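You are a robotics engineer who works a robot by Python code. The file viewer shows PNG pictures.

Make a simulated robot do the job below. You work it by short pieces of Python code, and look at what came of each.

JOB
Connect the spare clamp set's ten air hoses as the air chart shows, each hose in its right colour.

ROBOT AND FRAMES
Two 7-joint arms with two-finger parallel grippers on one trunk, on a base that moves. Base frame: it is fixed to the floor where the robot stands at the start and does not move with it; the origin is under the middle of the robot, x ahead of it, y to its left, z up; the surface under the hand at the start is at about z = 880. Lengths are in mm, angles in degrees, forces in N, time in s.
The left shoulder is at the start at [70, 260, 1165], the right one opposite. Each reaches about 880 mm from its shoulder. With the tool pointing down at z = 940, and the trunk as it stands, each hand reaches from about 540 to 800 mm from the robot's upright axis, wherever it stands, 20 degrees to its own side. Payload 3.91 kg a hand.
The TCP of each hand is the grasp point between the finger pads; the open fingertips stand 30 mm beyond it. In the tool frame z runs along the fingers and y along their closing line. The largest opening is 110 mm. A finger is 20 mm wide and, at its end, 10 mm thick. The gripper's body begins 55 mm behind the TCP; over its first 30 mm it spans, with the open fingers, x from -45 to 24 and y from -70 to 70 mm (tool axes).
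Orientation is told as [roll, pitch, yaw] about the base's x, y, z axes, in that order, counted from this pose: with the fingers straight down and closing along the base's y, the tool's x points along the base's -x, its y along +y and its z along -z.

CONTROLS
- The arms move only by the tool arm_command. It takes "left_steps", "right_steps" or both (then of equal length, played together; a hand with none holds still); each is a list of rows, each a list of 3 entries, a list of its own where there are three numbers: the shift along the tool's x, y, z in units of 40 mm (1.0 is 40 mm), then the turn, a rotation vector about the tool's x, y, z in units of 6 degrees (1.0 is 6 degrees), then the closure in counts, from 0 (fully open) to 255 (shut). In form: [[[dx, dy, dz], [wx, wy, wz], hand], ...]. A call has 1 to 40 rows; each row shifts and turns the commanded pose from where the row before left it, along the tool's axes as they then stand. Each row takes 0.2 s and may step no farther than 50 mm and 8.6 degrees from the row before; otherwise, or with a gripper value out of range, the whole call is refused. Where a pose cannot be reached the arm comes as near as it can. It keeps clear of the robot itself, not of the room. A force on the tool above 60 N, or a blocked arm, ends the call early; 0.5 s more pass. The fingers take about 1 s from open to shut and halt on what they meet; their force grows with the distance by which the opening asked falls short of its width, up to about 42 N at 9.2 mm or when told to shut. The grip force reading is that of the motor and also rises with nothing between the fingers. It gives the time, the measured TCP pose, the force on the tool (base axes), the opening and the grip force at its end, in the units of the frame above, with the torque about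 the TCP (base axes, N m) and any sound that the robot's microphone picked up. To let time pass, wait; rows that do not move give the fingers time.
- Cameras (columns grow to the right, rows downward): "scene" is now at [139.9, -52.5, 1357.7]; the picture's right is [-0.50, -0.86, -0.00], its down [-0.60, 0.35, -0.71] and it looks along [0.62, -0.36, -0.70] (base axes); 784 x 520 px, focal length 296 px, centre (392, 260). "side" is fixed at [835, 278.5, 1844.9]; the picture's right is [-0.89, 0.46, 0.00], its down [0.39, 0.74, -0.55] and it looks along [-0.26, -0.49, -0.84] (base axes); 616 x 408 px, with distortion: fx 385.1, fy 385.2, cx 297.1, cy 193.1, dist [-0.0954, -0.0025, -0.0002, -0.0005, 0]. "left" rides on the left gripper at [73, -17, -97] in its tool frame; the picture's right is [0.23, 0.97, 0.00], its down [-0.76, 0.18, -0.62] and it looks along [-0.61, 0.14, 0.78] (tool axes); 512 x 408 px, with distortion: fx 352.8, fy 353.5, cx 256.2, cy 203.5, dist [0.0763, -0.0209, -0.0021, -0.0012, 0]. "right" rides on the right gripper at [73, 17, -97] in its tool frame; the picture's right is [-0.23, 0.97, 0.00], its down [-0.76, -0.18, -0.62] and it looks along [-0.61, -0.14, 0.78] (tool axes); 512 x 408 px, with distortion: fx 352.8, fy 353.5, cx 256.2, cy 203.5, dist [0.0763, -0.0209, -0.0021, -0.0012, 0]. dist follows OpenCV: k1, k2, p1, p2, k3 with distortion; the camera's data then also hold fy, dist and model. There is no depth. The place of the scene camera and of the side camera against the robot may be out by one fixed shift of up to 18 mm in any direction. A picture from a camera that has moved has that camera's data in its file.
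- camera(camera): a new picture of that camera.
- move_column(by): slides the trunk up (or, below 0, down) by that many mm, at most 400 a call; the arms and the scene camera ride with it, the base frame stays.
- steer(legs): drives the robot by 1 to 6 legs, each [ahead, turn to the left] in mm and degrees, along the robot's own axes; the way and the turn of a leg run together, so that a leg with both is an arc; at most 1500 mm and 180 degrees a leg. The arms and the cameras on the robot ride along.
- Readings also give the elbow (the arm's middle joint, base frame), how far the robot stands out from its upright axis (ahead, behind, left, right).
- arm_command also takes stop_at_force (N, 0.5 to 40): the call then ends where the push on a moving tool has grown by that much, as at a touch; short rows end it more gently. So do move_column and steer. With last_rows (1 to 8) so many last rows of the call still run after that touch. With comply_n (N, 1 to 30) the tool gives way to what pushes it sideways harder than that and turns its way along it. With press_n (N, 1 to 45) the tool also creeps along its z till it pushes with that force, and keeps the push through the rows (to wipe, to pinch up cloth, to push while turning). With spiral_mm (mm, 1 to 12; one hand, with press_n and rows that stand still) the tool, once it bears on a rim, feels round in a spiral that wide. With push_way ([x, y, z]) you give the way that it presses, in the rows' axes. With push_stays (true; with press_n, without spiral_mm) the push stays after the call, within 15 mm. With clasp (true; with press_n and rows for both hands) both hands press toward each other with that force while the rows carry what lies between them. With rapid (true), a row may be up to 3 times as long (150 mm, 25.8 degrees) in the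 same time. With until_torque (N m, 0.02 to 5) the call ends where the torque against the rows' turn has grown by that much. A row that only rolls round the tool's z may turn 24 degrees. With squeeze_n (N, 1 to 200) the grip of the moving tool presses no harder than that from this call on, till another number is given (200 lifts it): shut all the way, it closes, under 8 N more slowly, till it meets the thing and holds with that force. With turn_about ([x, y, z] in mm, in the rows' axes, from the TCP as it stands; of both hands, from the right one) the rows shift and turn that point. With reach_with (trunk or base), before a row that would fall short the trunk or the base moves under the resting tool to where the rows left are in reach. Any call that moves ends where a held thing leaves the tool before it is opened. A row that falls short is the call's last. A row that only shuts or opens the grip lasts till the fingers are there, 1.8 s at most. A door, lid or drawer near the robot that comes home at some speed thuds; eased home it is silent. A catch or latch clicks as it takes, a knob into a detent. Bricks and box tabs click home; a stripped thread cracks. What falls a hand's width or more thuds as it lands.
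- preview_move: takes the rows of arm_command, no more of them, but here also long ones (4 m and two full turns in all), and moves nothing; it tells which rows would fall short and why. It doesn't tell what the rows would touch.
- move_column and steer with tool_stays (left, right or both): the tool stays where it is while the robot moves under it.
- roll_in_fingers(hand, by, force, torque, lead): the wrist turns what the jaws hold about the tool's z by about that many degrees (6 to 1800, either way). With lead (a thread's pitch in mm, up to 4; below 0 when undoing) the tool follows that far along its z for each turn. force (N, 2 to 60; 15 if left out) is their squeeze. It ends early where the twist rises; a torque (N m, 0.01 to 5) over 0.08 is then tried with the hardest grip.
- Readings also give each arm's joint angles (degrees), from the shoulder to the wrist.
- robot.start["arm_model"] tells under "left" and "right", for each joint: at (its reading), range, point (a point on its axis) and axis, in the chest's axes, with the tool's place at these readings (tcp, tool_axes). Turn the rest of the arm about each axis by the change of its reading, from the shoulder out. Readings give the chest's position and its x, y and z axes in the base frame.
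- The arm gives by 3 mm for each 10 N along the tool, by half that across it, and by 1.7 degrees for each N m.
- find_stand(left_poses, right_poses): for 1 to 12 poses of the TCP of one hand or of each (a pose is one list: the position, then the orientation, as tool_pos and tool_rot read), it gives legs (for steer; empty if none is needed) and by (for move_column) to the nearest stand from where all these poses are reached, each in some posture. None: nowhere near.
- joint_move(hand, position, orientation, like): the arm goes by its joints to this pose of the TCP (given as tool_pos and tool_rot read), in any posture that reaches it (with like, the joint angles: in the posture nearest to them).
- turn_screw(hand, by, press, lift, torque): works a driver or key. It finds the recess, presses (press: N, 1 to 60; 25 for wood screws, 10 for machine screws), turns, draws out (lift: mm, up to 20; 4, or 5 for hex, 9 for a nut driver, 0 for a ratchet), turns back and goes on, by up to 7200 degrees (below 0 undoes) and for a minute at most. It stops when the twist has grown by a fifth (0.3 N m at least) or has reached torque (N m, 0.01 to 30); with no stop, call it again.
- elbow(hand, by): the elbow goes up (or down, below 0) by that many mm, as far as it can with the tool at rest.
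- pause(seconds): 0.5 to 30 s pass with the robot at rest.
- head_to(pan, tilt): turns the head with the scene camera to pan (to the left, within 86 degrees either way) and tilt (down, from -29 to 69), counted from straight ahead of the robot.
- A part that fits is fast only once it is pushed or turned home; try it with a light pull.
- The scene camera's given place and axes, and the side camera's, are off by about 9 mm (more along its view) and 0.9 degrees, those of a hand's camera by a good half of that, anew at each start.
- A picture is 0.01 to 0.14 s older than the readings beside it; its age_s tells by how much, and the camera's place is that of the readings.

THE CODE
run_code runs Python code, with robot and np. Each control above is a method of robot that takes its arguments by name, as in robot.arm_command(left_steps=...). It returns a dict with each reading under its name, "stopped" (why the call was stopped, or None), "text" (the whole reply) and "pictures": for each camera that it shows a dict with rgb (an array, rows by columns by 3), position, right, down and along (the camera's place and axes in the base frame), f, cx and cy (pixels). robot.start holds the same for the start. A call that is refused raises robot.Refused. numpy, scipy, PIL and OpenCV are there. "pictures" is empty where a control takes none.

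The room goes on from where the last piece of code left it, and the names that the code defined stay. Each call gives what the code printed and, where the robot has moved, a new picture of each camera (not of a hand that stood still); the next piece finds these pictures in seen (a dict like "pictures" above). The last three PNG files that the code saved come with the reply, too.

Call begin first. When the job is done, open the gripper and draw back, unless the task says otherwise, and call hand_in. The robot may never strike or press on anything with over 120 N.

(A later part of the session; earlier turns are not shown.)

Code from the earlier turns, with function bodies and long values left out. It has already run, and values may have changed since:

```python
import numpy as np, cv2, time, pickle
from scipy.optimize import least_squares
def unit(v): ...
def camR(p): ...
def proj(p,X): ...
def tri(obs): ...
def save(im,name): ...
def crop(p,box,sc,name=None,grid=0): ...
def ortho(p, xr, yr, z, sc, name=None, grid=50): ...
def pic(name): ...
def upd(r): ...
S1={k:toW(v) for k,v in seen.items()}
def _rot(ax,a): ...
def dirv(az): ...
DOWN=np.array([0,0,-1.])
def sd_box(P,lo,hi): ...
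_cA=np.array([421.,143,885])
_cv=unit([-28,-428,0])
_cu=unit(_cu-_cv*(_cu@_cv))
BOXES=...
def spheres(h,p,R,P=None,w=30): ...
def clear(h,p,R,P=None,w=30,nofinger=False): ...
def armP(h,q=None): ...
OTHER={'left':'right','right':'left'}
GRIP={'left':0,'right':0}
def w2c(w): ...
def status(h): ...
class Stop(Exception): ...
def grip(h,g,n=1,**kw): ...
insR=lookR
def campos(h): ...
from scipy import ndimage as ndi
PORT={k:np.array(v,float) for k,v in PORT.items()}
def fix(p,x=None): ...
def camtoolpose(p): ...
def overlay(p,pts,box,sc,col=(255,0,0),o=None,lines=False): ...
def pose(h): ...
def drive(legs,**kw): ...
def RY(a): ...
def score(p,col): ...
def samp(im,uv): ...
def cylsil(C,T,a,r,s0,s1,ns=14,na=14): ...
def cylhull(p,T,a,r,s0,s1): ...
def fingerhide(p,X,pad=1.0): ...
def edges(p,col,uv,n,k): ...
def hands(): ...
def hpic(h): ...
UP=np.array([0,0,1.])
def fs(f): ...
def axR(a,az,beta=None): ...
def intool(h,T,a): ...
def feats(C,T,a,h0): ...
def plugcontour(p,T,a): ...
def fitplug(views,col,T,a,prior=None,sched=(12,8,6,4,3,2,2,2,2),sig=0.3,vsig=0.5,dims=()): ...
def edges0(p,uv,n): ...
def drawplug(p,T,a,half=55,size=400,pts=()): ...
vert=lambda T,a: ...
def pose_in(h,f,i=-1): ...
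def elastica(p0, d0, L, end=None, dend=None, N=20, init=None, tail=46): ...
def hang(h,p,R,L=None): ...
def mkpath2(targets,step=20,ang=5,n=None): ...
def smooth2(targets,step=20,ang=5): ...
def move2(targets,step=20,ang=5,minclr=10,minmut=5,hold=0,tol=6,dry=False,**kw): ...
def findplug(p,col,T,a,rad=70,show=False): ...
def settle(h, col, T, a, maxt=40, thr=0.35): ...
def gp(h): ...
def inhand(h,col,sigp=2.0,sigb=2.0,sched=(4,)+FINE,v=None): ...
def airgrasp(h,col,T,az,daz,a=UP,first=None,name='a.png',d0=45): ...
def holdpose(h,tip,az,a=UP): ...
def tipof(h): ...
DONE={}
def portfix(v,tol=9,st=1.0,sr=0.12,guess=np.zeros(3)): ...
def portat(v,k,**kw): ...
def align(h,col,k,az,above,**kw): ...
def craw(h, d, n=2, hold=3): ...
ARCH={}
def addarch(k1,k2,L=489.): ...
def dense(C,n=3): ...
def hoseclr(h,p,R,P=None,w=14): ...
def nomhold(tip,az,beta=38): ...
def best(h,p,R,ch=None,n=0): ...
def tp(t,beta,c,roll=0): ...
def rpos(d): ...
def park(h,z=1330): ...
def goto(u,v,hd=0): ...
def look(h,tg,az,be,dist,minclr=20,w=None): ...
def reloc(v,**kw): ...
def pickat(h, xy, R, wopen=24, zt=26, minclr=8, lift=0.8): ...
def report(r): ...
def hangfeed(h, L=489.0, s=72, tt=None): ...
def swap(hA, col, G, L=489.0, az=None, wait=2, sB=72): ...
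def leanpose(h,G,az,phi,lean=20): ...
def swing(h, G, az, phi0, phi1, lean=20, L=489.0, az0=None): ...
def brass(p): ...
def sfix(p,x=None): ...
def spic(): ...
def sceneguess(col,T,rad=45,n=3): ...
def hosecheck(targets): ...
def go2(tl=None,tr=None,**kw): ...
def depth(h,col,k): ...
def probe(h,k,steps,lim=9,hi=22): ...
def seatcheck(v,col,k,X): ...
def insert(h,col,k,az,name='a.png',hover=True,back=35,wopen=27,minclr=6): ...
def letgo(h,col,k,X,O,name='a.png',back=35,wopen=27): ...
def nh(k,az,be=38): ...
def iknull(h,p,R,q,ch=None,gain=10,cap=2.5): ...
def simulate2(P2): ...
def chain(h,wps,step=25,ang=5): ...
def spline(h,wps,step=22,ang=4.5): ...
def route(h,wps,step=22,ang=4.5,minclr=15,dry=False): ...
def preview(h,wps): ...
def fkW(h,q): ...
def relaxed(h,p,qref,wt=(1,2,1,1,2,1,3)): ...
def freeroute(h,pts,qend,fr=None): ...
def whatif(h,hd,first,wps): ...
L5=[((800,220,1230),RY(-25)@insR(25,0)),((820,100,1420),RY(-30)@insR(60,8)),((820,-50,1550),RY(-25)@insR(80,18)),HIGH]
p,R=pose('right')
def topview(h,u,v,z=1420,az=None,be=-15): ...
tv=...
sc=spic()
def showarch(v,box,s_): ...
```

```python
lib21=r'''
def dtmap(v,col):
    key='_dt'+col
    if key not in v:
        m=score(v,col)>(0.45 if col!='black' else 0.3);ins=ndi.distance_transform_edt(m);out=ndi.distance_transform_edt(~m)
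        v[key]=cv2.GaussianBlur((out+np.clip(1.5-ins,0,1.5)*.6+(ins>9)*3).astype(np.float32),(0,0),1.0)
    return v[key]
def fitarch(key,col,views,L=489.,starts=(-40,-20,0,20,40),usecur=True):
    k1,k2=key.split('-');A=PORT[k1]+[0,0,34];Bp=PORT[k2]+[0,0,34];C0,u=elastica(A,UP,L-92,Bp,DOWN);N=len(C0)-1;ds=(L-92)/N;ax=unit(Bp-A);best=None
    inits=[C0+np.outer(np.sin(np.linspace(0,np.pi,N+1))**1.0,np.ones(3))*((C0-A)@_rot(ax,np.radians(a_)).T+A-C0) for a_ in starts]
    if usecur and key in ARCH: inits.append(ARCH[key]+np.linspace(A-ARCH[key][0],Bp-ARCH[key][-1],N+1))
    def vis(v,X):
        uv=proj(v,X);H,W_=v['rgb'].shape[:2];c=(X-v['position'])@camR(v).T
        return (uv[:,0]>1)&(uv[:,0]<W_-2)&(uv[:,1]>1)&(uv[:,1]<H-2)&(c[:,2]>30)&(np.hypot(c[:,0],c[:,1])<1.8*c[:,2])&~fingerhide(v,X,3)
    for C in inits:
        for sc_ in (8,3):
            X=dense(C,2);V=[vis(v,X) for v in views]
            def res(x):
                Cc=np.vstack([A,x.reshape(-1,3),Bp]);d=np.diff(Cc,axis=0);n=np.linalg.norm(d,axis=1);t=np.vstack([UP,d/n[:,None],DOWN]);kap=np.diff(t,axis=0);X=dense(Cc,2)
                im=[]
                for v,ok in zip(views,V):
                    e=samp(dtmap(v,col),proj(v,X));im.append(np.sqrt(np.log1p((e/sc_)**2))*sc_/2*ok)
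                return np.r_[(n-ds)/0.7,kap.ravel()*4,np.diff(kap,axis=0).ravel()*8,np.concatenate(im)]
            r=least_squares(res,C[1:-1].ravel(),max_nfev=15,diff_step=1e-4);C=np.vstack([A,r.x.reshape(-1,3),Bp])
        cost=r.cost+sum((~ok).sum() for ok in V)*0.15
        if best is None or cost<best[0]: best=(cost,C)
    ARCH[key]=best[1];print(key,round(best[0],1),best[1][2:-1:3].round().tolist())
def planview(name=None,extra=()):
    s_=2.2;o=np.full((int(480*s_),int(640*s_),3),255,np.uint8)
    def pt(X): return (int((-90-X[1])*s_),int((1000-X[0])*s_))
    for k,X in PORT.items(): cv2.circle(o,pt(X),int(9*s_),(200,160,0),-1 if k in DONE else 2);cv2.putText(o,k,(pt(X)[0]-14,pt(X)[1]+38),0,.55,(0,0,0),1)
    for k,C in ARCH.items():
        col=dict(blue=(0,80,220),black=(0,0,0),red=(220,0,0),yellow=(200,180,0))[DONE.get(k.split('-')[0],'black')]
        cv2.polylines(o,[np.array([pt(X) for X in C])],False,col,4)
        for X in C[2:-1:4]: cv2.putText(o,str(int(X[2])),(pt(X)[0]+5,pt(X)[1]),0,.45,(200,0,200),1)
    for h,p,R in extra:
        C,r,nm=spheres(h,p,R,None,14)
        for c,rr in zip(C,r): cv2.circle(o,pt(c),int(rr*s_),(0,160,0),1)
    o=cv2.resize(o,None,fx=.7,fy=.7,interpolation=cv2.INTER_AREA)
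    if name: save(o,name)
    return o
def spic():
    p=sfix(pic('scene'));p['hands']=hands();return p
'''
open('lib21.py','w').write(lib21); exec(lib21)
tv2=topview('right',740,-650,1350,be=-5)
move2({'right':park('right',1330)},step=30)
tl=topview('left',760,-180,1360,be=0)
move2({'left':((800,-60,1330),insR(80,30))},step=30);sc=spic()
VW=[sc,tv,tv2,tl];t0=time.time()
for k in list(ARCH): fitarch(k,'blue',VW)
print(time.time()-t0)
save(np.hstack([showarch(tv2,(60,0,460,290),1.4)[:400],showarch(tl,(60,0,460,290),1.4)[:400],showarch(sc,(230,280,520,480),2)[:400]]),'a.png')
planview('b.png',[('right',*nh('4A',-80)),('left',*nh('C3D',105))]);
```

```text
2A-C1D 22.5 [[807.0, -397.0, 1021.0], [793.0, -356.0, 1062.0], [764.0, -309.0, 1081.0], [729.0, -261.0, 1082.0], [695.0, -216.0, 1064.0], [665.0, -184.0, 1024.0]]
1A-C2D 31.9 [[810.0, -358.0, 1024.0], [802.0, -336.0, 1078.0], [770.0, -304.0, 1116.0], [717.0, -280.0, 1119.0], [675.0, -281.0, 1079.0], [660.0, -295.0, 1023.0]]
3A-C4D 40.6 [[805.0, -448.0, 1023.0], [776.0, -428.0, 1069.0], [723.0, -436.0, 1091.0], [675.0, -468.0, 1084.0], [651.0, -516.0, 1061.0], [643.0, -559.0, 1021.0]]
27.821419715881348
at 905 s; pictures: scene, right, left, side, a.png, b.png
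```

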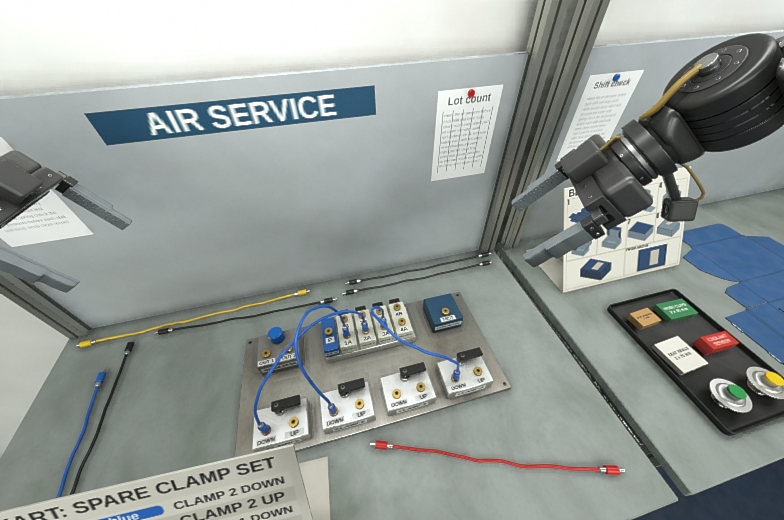

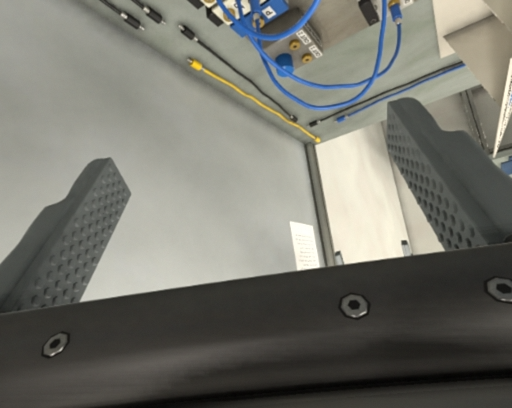

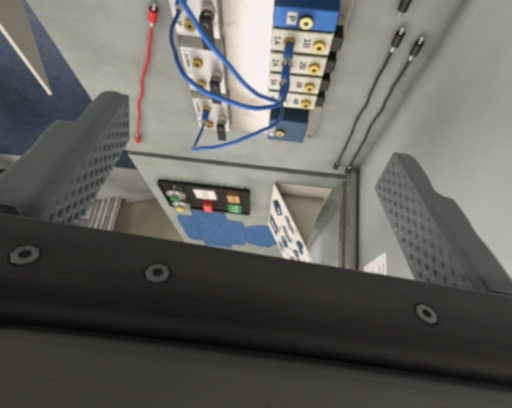

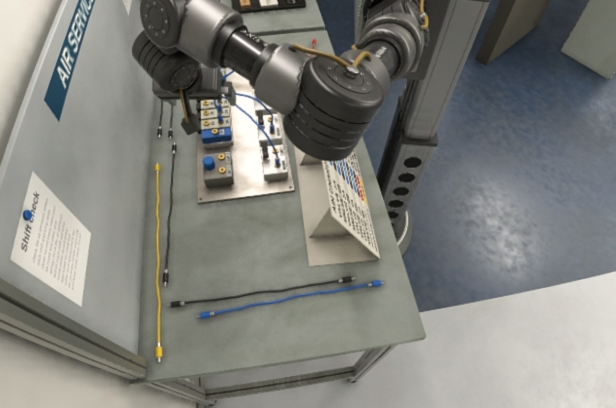

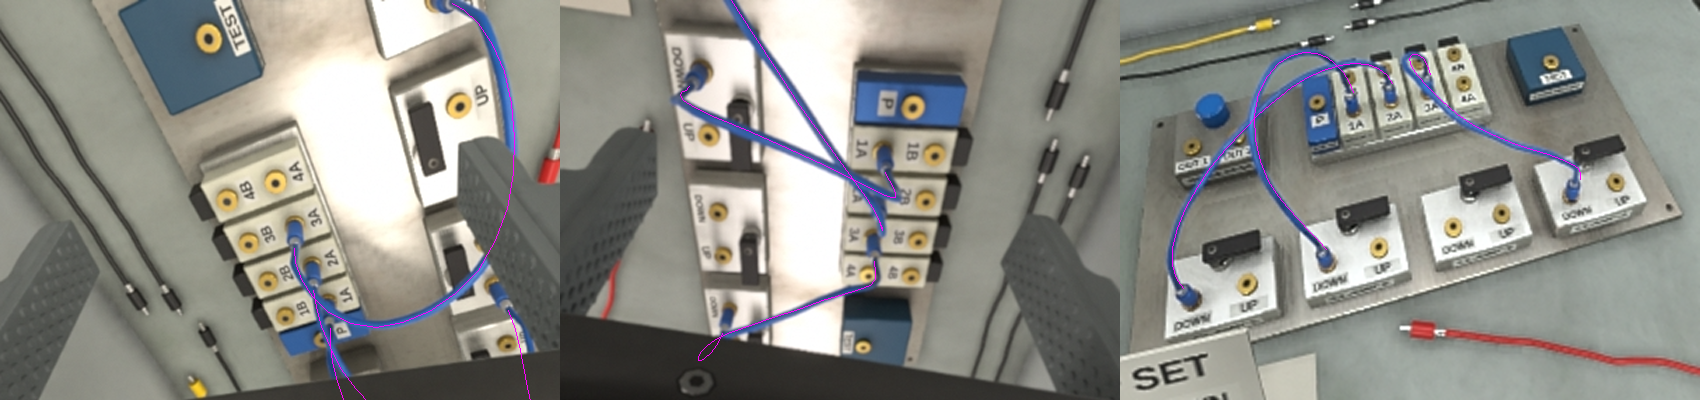

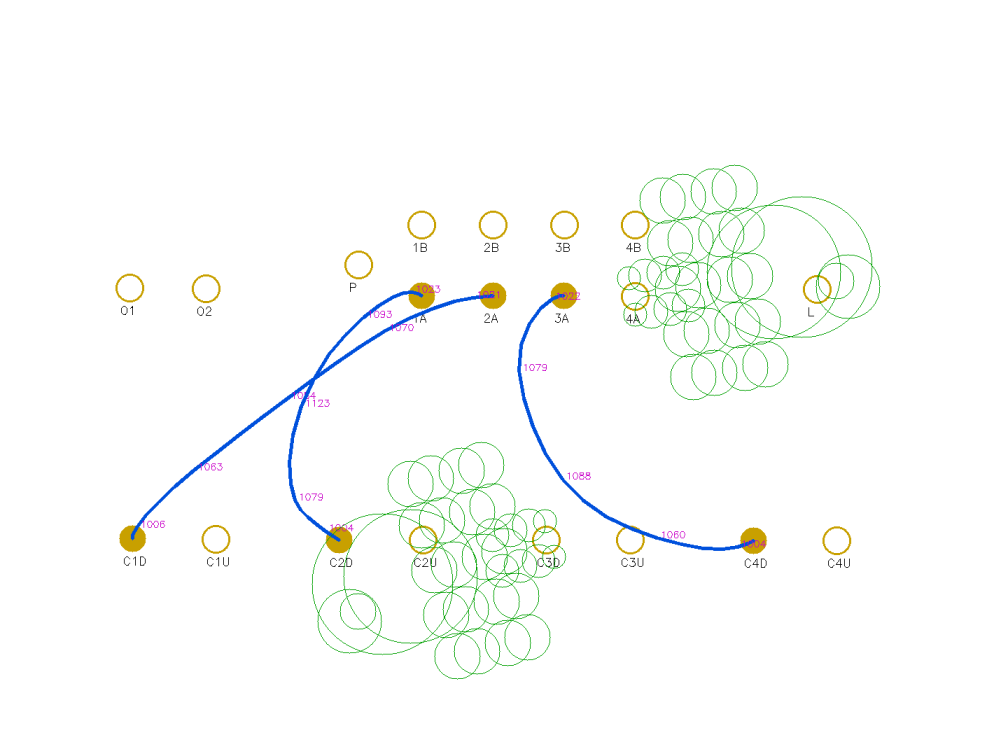

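```python
move2({'left':park('left',1340)},step=30)
drive([[0,20]])
route('left',[((820,60,1200),RY(-12)@insR(65,10))])
v2=look('left',(870,215,885),8,-22,270,w=60);print(status('left'))
ortho(v2,(780,1000),(150,290),886,3.5,'a.png',grid=20);
```

```text
base [ 274.34 -344.87    6.2 ]
left: p=[ 869.4  228.6 1034. ] z=[ 0.37  0.05 -0.93] x=[0.92 0.13 0.37] F=[-0.2  0.2 -1. ] w=59.9 gf=0.1 q=[  92.   47. -125.   66.  -39.    5.  -62.] elb=[ 560.  207. 1385.] clr=(99.4, 'cam', 'postL')
at 919 s; pictures: scene, right, left, side, a.png
```

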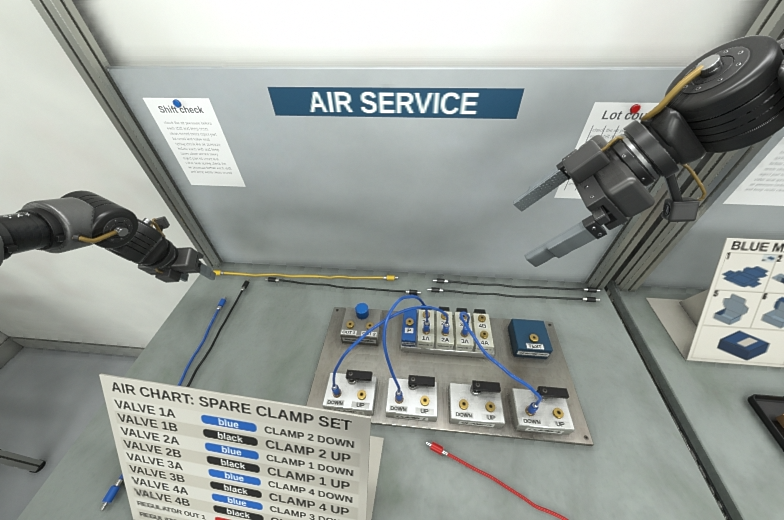

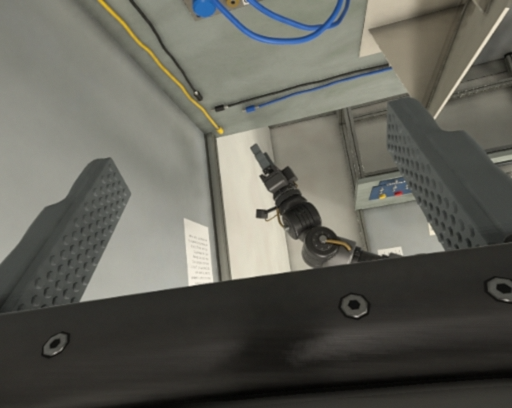

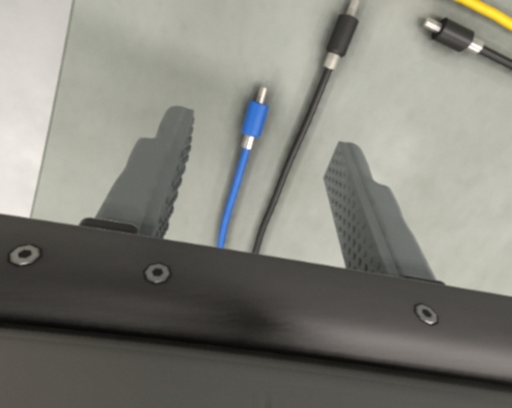

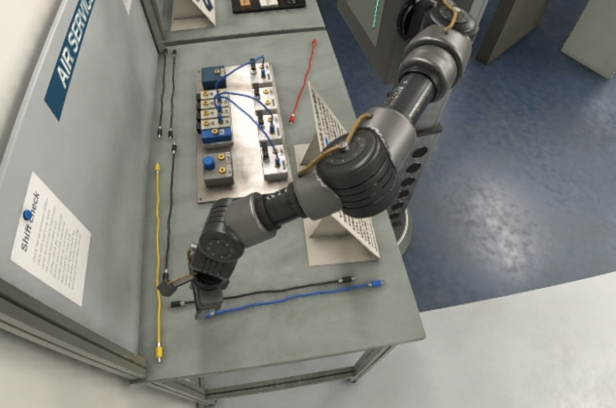

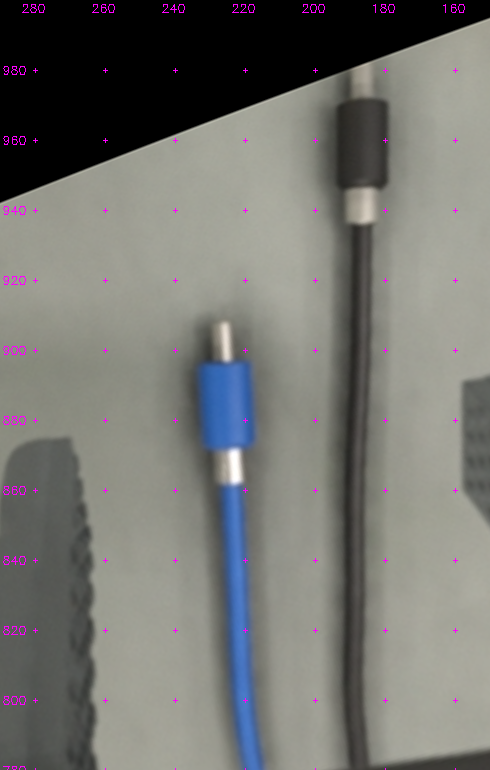

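```python
v=pickat('left',(835.5,223),insR(2,-12))
route('left',[((805,225,1030),insR(2,-12))]+L5[:2]);route('left',L5[2:]);print(status('left'))
drive([[0,-14]])
move2({'left':((790,-400,1560),RY(-10)@insR(88,22))},step=15,ang=3)
upd(robot.pause(seconds=15))
Tg=hangfeed('left')+[0,8,-10];T,s_=sceneguess('blue',Tg)
GRIP['right']=w2c(60)
airgrasp('right','blue',T,-100,-30,d0=60)
```

```text
touch at [2.3 1.  0.4]
left: p=[832.1 223.6 912.5] z=[ 0.21  0.   -0.98] x=[0.98 0.03 0.21] F=[ 0.1  0.  -1. ] w=4.7 gf=42.1 q=[  77.   40. -124.   50.  -37.   14.  -72.] elb=[ 580.  175. 1307.] clr=(77.0, 'fore', 'chart')
left: p=[ 779.6 -280.1 1564.7] z=[ 0.21 -0.38 -0.9 ] x=[ 0.05  0.93 -0.37] F=[-0.3  0.2 -0.3] w=4.7 gf=42.0 q=[ 144.    8. -103.   72.  -69.   53.   74.] elb=[ 538.  -34. 1698.] clr=(107.6, 'j5', 'lamp')
base [ 272.79 -345.27   -8.  ]
  scene guess [[782.2, -512.6, 1172.9, 0.9], [780.9, -504.7, 1172.9, 0.9], [780.9, -504.7, 1172.9, 0.9]]
  settled 11s spread 0.05 score 1.18 T=[ 780.1 -510.2 1175.3] a=[-0.    0.02  1.  ] n=[64] med=0.09 inl=0.94
  settled 1s spread 0.31 score 1.17 T=[ 780.2 -508.2 1173.9] a=[0.01 0.02 1.  ] n=[59] med=0.15 inl=0.95
  2 views T=[ 779.4 -510.9 1175.6] a=[0.01 0.03 1.  ] n=[64, 63] med=0.13 inl=0.92 0.1
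  3 views T=[ 779.1 -511.5 1176.4] a=[0.01 0.03 1.  ] n=[64, 63, 55] med=0.16 inl=0.96 0.8
  in tool: centre [ 3.58  0.63 22.2 ] beta 37.9 ay 0.0
  inhand right: centre [ 5.33  0.51 24.15] beta 37.9 ay 0.005 tip [20.08  0.4  43.09] n=[47] med=0.17 inl=0.91
right: p=[ 778.6 -521.5 1222.8] z=[ 0.1   0.58 -0.81] x=[-0.14 -0.8  -0.59] F=[-0.3  0.5  0.6] w=13.1 gf=41.9 q=[ 108.   35. -109.  107.  -41.   19.   83.] elb=[ 590. -850. 1482.] clr=(196.4, 'body', 'wall')
at 989 s; pictures: scene, right, left, side, a.png
```

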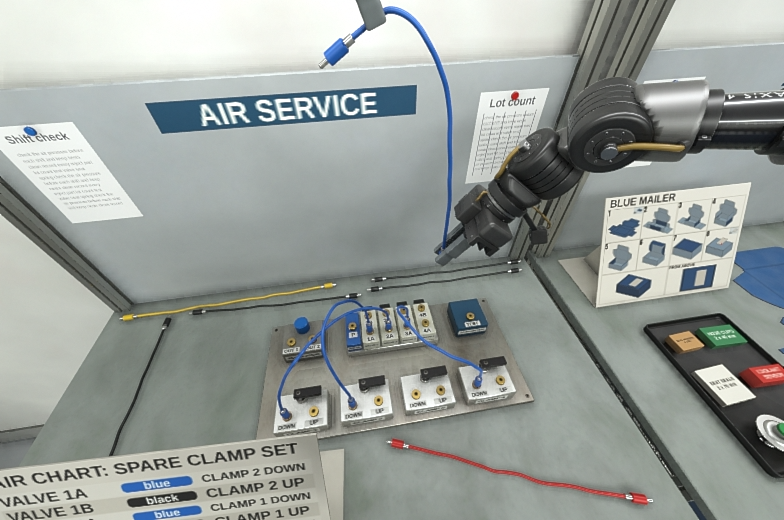

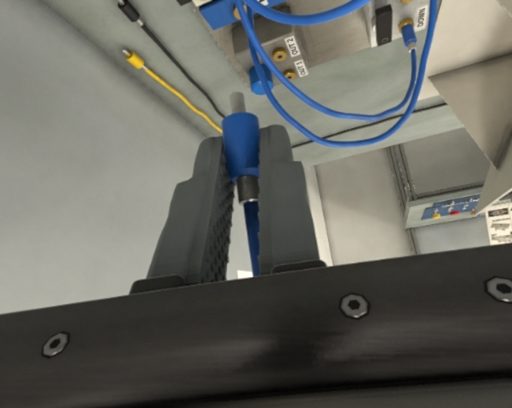

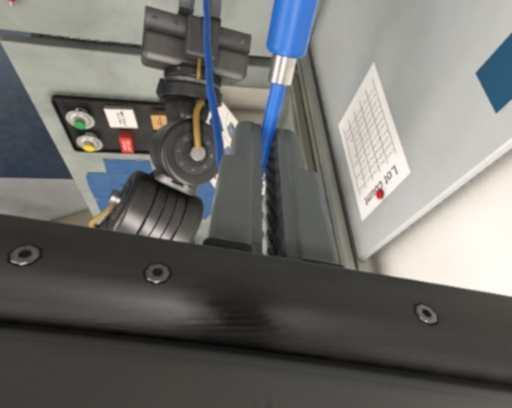

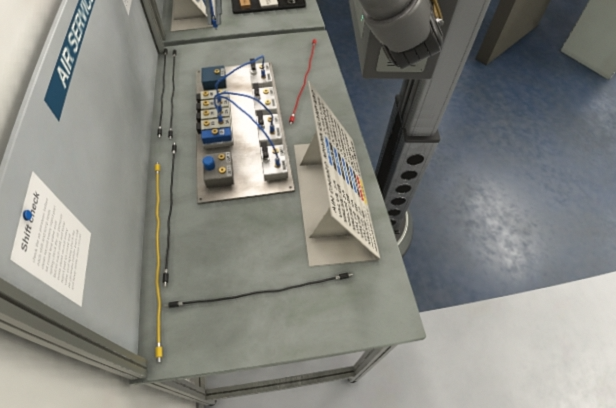

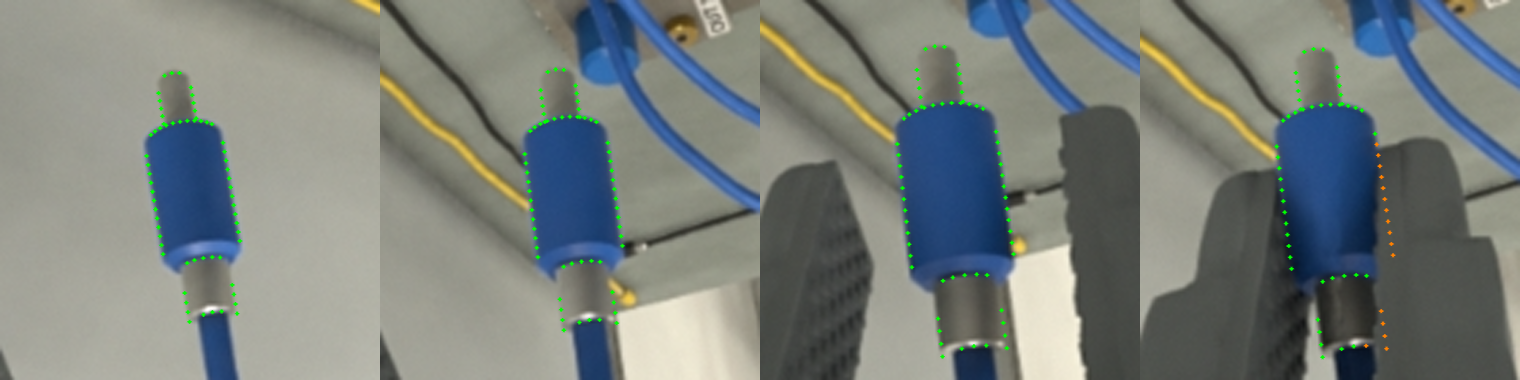

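```python
lib22=r'''
def swap2(hA,col,G,azA,phi,azB,L=489.,sB=72,lean=18,dry=False):
    hB=OTHER[hA];G=np.array(G,float);zm=G[2]-130;d=dirv(phi)
    tA=leanpose(hA,np.r_[G[:2],zm-15]-30*d,azA,phi,8);Rb=insR(azB,35);tB=(np.r_[G[:2],zm+45]+215*d-Rb@[0,0,26],Rb)
    move2({hA:tA,hB:tB},dry=dry)
    pa,Ra=leanpose(hA,G,azA,phi,lean);C,u=hang(hA,pa,Ra,L);g=C[-1]-(sB-46)*u[-1]+2*d-[0,0,5];Rb=insR(azB,62)
    move2({hA:(pa,Ra),hB:(g-Rb@[0,0,26],Rb)},hold=2,dry=dry)
    if dry: return
    grip(hB,w2c(14 if sB>50 else 21),n=4);upd(robot.pause(seconds=2));grip(hB,w2c(58),n=4)
    p,R=pose(hB);move2({hB:(p-R[:,2]*60+[0,0,10],R)},step=10);upd(robot.pause(seconds=6))
    return C[-1]+46*u[-1]-6*d-[0,0,9]
'''
open('lib22.py','w').write(lib22); exec(lib22)
Tg=swap2('right','blue',(830,-540,1510),-125,115,100)
T,s_=sceneguess('blue',Tg,rad=45)
airgrasp('left','blue',T,62,30,d0=65)
```

```text
scene guess [[762.5, -436.1, 1172.6, 0.6], [762.5, -436.1, 1172.6, 0.6], [762.5, -436.1, 1172.6, 0.6]]
  settled 3s spread 0.26 score 0.87 T=[ 771.7 -456.6 1165.8] a=[-0.08  0.01  1.  ] n=[42] med=0.23 inl=0.76
  settled 3s spread 0.36 score 1.06 T=[ 769.9 -443.3 1173.7] a=[-0.16  0.03  0.99] n=[56] med=0.11 inl=0.96
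  2 views T=[ 772.1 -440.2 1174.4] a=[-0.22 -0.07  0.97] n=[54, 63] med=0.12 inl=0.97 0.4
  3 views T=[ 771.9 -439.9 1174.2] a=[-0.22 -0.07  0.97] n=[54, 63, 9] med=0.13 inl=0.94 0.5
  in tool: centre [ 4.96  0.7  24.07] beta 37.9 ay 0.001
Traceback (most recent call last):
  File "code83", line 17, in <module>
    airgrasp('left','blue',T,62,30,d0=65)
    ~~~~~~~~^^^^^^^^^^^^^^^^^^^^^^^^^^^^^
Stop: plug not where expected
at 1033 s; pictures: scene, right, left, side, a.png
```

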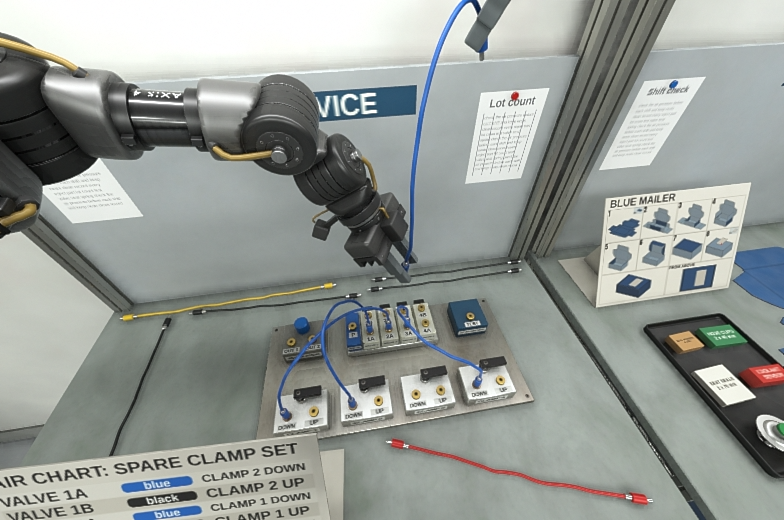

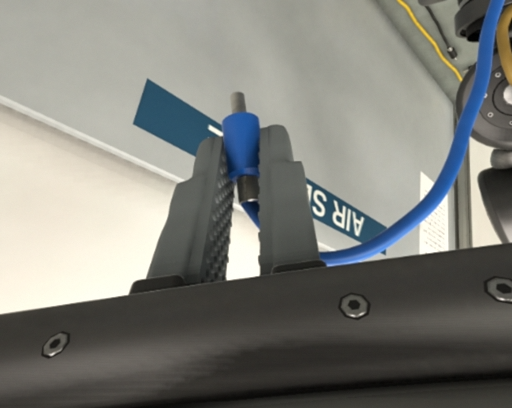

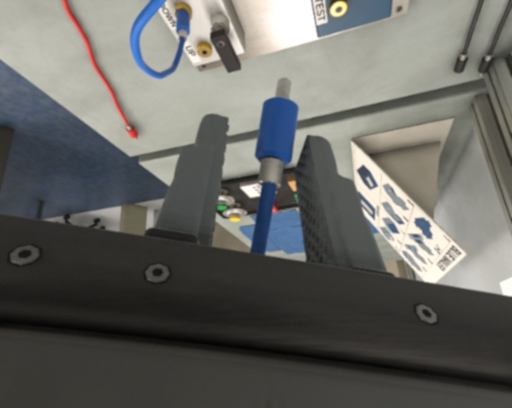

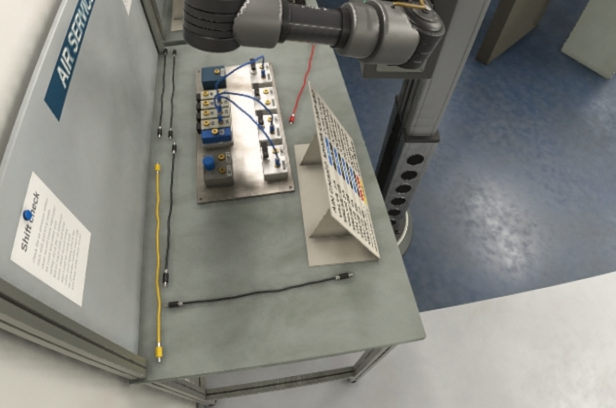

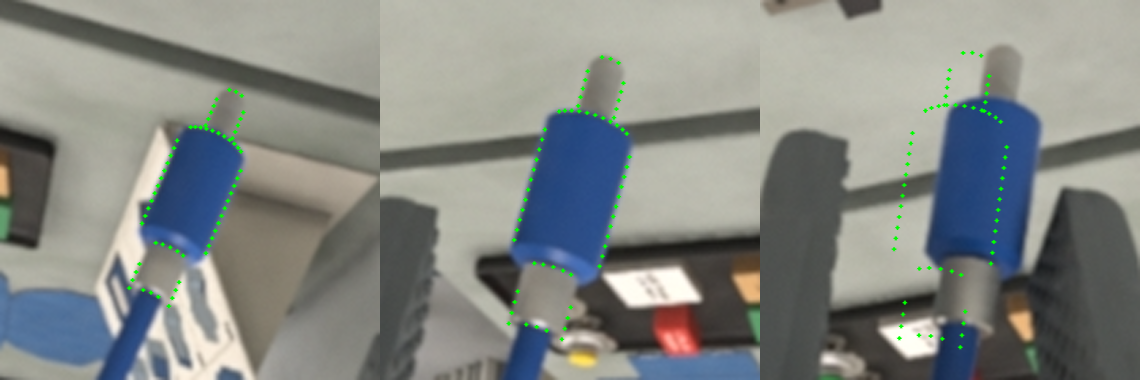

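```python
p,R=pose('left');GRIP['left']=w2c(55);move2({'left':(p-R[:,2]*45,R)},step=10)
a0=unit([-0.22,-0.07,0.97]);T0=np.array([772,-440,1174.])
airgrasp('left','blue',T0,100,-30,a=a0,d0=50)
```

```text
settled 4s spread 0.47 score 1.18 T=[ 778.2 -445.8 1169.1] a=[-0.24 -0.09  0.97] n=[64] med=0.1 inl=0.98
  settled 3s spread 0.06 score 1.16 T=[ 780.3 -444.  1170.5] a=[-0.24 -0.09  0.97] n=[56] med=0.1 inl=0.93
  2 views T=[ 778.8 -442.8 1171.5] a=[-0.24 -0.06  0.97] n=[63, 57] med=0.18 inl=0.97 0.4
  3 views T=[ 778.9 -442.2 1171.7] a=[-0.24 -0.06  0.97] n=[63, 57, 58] med=0.17 inl=0.96 0.5
  in tool: centre [ 4.47  0.88 23.32] beta 38.1 ay -0.001
  inhand left: centre [ 3.47  1.08 23.73] beta 38.5 ay 0.002 tip [18.41  1.03 42.51] n=[33] med=0.08 inl=0.97
left: p=[ 765.3 -433.2 1215.5] z=[ 0.3  -0.56 -0.77] x=[ 0.01  0.81 -0.58] F=[-0.1  0.3 -0.1] w=13.1 gf=42.4 q=[ 104.   18. -102.  119.  -50.  -20.  111.] elb=[ 749.  -66. 1478.] clr=(166.2, 'cam', 'chart')
at 1062 s; pictures: scene, left, side, a.png
```

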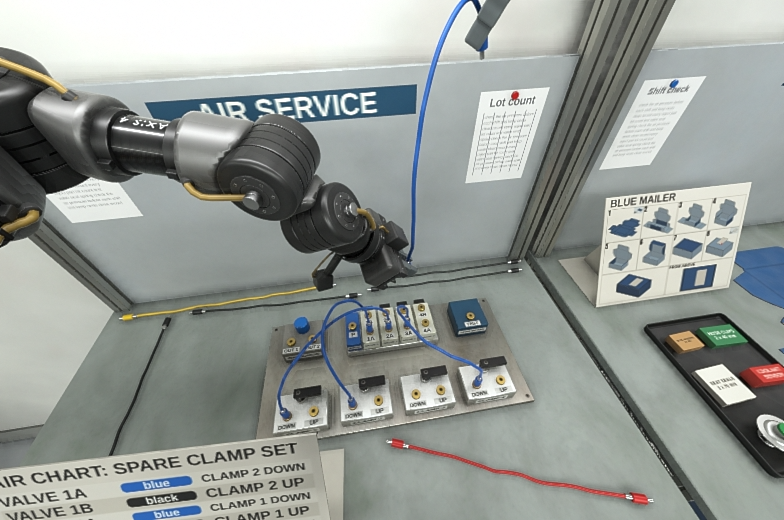

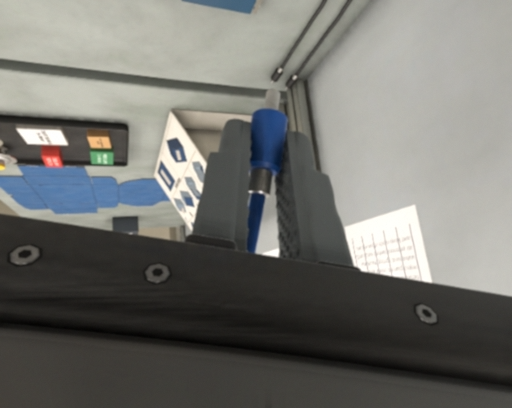

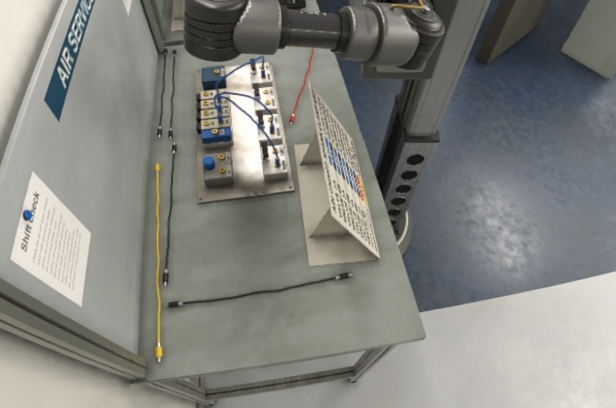

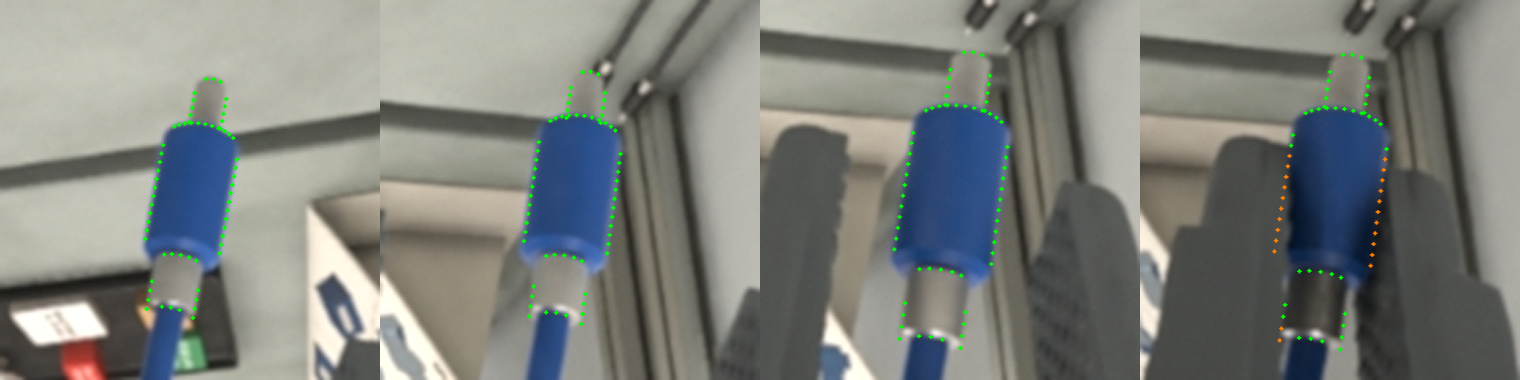

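```python
for az in (95,105,115): print(az,hoseclr('left',*nh('C3D',az)),clear('left',*nh('C3D',az),nofinger=True))
go2(holdpose('left',(650,-440,1150),100),holdpose('right',(830,-530,1200),-85))
go2(holdpose('left',PORT['C3D']+[-4,0,60],105),holdpose('right',PORT['4A']+[5,-15,60],-80),hold=2)
v=hpic('right');reloc(v)
print(status('left'));print(status('right'))
```

```text
95 [(11, 'cam', '1A-C2D'), (21, 'cam', 'plugC2D'), (37, 'body', '3A-C4D')] (29.9, 'body', 'levers')
105 [(29, 'wrist', '1A-C2D'), (38, 'cam', 'plugC2D'), (46, 'body', '3A-C4D')] (29.9, 'body', 'levers')
115 [(39, 'body', '1A-C2D'), (55, 'body', '3A-C4D'), (57, 'body', 'plugC2D')] (29.9, 'body', 'levers')
  hose clr left ((82, 'finger', '3A-C4D'), 30) / 47
  hose clr right ((178, 'finger', '3A-C4D'), 46) / 47
  hose clr left ((20, 'finger', '3A-C4D'), 17) / 33
  hose clr right ((58, 'finger', '3A-C4D'), 30) / 33
reloc [1.4 1.  0. ] 0.0 3
left: p=[ 641.1 -433.5 1037.4] z=[ 0.16 -0.6  -0.78] x=[-0.2   0.76 -0.62] F=[-0.2  0.3 -0.4] w=13.1 gf=41.9 q=[  76.   16. -109.  124.  -37.  -43.  106.] elb=[ 744.  -72. 1297.] clr=(10.3, 'j6', 'chart')
right: p=[ 815.  -528.2 1057. ] z=[-0.11  0.6  -0.79] x=[ 0.13 -0.78 -0.61] F=[ 0.6 -0.6 -0.5] w=13.1 gf=41.9 q=[  90.   24. -119.   79.  -34.   34.   49.] elb=[ 640. -793. 1383.] clr=(127.2, 'cam', 'leak')
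at 1074 s; pictures: scene, right, left, side
```

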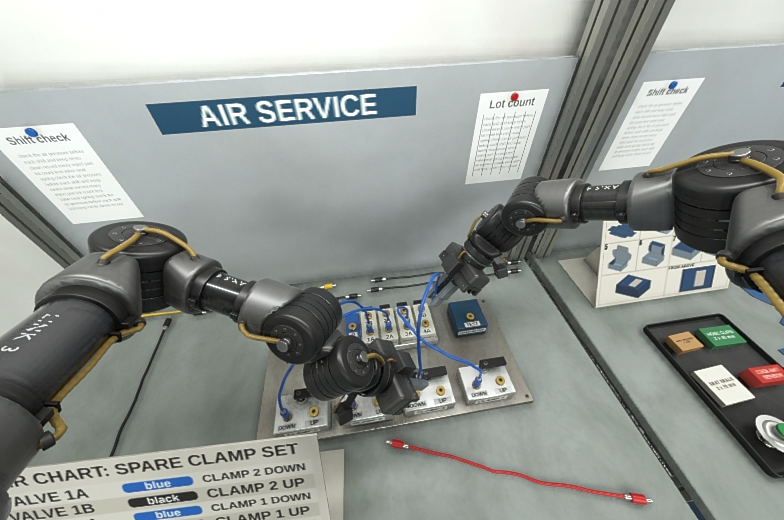

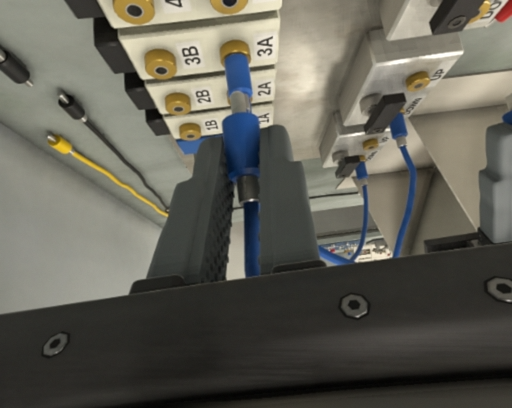

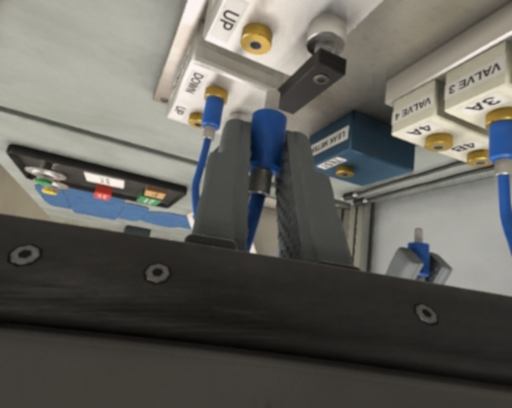

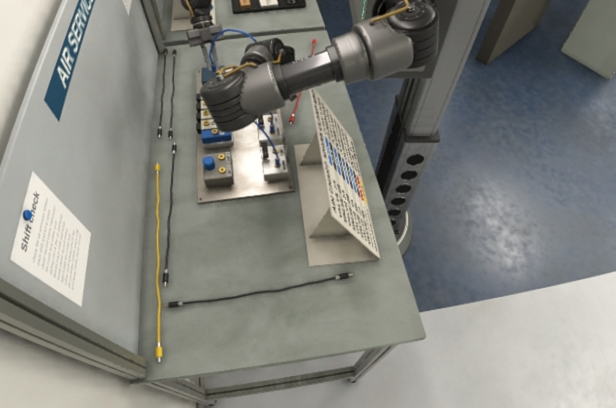

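```python
pr=dict(S1['right']);pr['hand']='right';pr['tool']=camtoolpose(pr);pr=fix(pr);sc=spic()
pr['position']=pr['position']+[0,3,0]
print(tri([(pr,(362.3,134.5)),(sc,(317.3,432.7))]), _cA+_cv*428+_cu*313, _cA+_cv*428)
save(np.hstack([crop(pr,(340,115,390,155),10,grid=10),crop(sc,(295,413,345,453),10,grid=10)]),'a.png')
print(armP('left')[3:6].round())
```

```text
(array([ 545.54, -276.99, 1141.14]), [0.3751847681036774, 0.273360448829589]) [ 545.67 -294.07 1158.09] [ 393.06 -284.09  885.  ]
[[ 744.  -74. 1295.]
 [ 655. -283. 1238.]
 [ 611. -319. 1184.]]
at 1074 s; pictures: a.png
```

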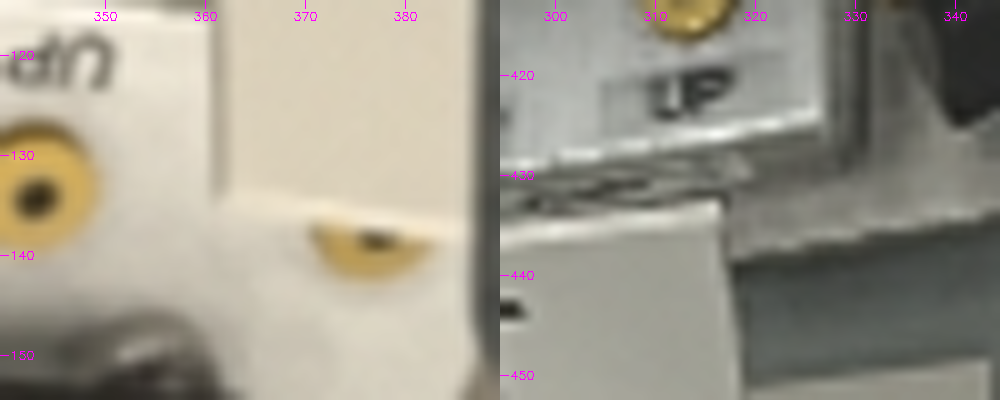

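```python
_cA=np.array([421.,141,882]);_cv=unit([-28,-420,0]);_cu=np.array([573.5,141,1143.])-_cA;_cu=unit(_cu-_cv*(_cu@_cv));_cn=np.cross(_cv,_cu)
print((np.array([545.5,-277,1141])-_cA)@np.stack([_cv,_cu,_cn],1))
def envd(P):
    D={k:sd_box(P,*b) for k,b in BOXES.items()}
    Q=(P-_cA)@np.stack([_cv,_cu,_cn],1); D['chart']=sd_box(Q,(-14,0,-4),(426,305,4))
    return D
print(status('left'))
insert('left','blue','C3D',105,name='b.png')
p,R=pose('left');go2((p+[-5,25,70],R),None);route('left',[((660,-390,1200),insR(95,30)),((740,-300,1300),insR(90,35)),park('left',1330)])
insert('right','blue','4A',-80)
```

```text
[408.79 300.32  -0.89]
left: p=[ 641.1 -433.5 1037.4] z=[ 0.16 -0.6  -0.78] x=[-0.2   0.76 -0.62] F=[-0.2  0.3 -0.4] w=13.1 gf=41.9 q=[  76.   16. -109.  124.  -37.  -43.  106.] elb=[ 744.  -72. 1297.] clr=(21.9, 'j6', 'chart')
  inhand left: centre [ 3.35  1.04 23.83] beta 38.3 ay 0.001 tip [18.24  1.01 42.66] n=[38] med=0.11 inl=0.97
  port C3D: shift [ 1.26 -0.19  0.41] from ['C3D', 'C3U'] err [0.1 0.2]
  tip-port [-1.16 -0.1  21.53] tilt [-0.1  0.2]
  inhand left: centre [ 3.36  1.06 23.88] beta 38.4 ay -0.000 tip [18.28  1.06 42.69] n=[35] med=0.1 inl=0.91
  port C3D: shift [ 1.13 -0.15  0.27] from ['C3D'] err [0.]
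  tip-port [ 0.18 -0.03  7.09] tilt [-0.  -0.1]
   >> ['heard: snap']
   in:2.4/2N push:7.1/5N push:7.5/9N push:11.6/9N push:12.8/11N push:12.9/16N push:12.9/21N ease:12.8/0N [ 2.  -4.4  0.4]
  seated C3D blue
  hose clr left ((16, 'finger', 'plugC3D'), 0) / 15
Traceback (most recent call last):
  File "code87", line 10, in <module>
    p,R=pose('left');go2((p+[-5,25,70],R),None);route('left',[((660,-390,1200),insR(95,30)),((740,-300,1300),insR(90,35)),park('left',1330)])
                     ~~~^^^^^^^^^^^^^^^^^^^^^^^
  File "code56", line 7, in go2
    T={h:t for h,t in(('left',tl),('right',tr)) if t is not None};hosecheck(T);return move2(T,**kw)
                                                                                      ~~~~~^^^^^^^^
  File "code37", line 36, in move2
    if sm['mut'][0]<minmut or any(sm[h]['clr'][0]<minclr or sm[h]['err']>8 for h in P2): raise Stop('check: '+str(sm))
                                                                                         ^^^^^^^^^^^^^^^^^^^^^^^^^^^^^
Stop: check: {'left': {'err': 0.2, 'clr': (5.6, 'j6', 'chart', 1), 'jm': 12, 'q': array([  78.,   23., -107.,  132.,  -42.,  -44.,  110.]), 'elb': array([ 742.,  -30., 1312.])}, 'mut': (153.8, 'body', 'finger', 0)}
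at 1094 s; pictures: scene, left, side, b.png
```

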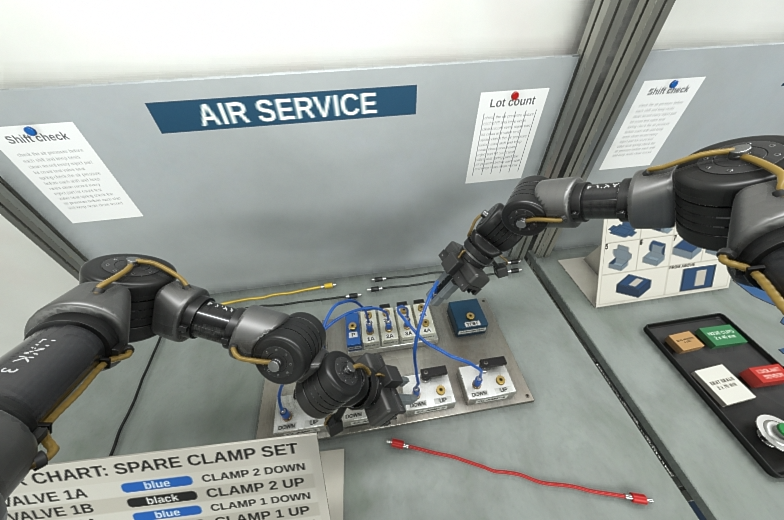

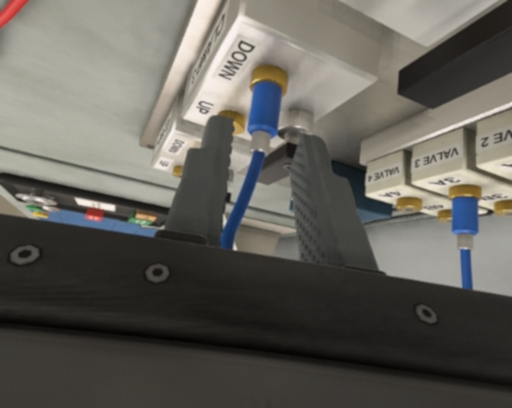

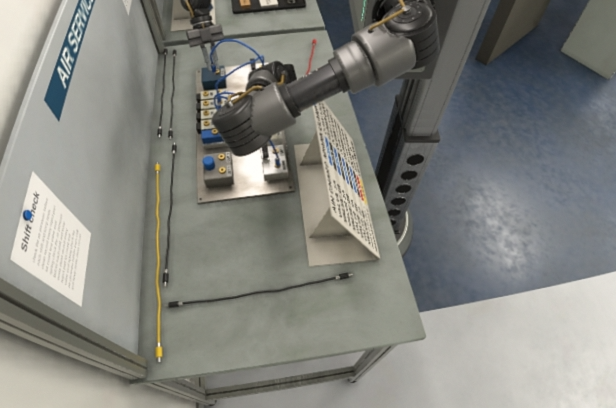

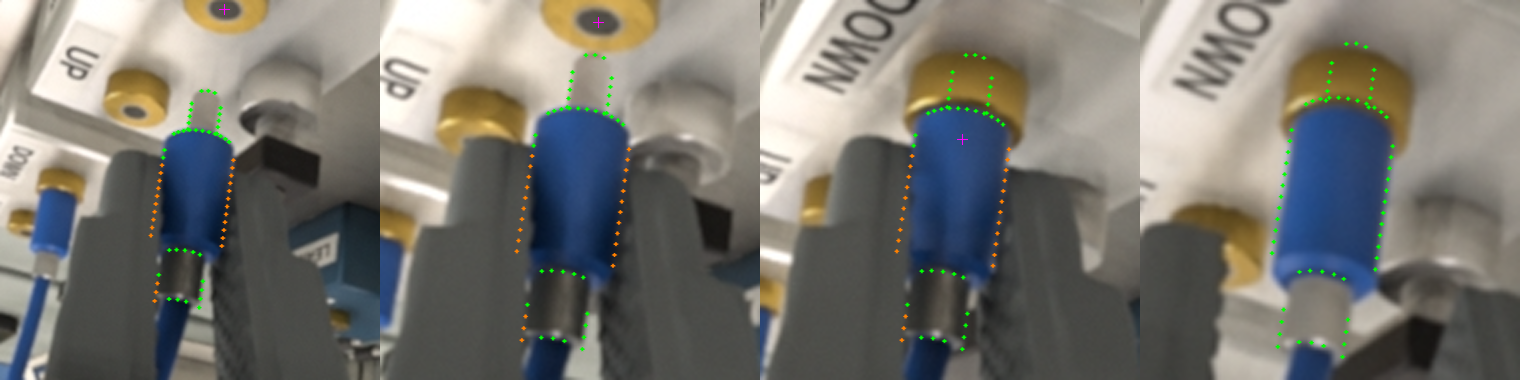

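```python
p,R=pose('left');tipp=p+R[:,2]*30;R2=insR(98,27);t2=(tipp+[6,22,85]-R2[:,2]*30,R2);hosecheck({'left':t2});move2({'left':t2},dry=True)
move2({'left':t2},step=12,minclr=4)
route('left',[((680,-370,1210),insR(92,28)),((750,-290,1300),insR(90,35)),park('left',1330)])
insert('right','blue','4A',-80)
```

```text
hose clr left ((16, 'finger', 'plugC3D'), 0) / 18
{'left': {'err': 0.2, 'clr': (6.8, 'j6', 'chart', 0), 'jm': 17, 'q': array([  88.,   16., -106.,  127.,  -54.,  -26.,  119.]), 'elb': array([ 757.,  -78., 1373.])}, 'mut': (149.9, 'body', 'body', 7)}
  inhand right: centre [ 5.35  0.62 24.07] beta 38.1 ay -0.002 tip [20.16  0.66 42.95] n=[40] med=0.13 inl=0.93
  port 4A: shift [-0.33 -0.55 -0.49] from ['2B', '3B', '4A', '4B'] err [0.1 0.2 0.1 0.1]
  tip-port [ 0.01  0.37 22.35] tilt [0.4 0.3]
  inhand right: centre [ 5.45  0.61 24.01] beta 38.3 ay -0.003 tip [20.31  0.7  42.85] n=[41] med=0.21 inl=0.95
  port 4A: shift [ 0.57 -0.38 -0.06] from ['2B', '3B', '4A', '4B'] err [0.1 0.5 0.2 0.2]
  tip-port [-0.9  -0.35  6.56] tilt [0.1 0.2]
   >> ['heard: snap']
   in:3.3/2N push:6.2/3N push:6.7/7N push:8.9/11N push:12.3/9N push:13.5/14N push:13.6/17N ease:13.5/4N ease:13.5/1N [-1.1  0.1  0.6]
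  seated 4A blue
at 1124 s; pictures: scene, right, left, side, a.png
```

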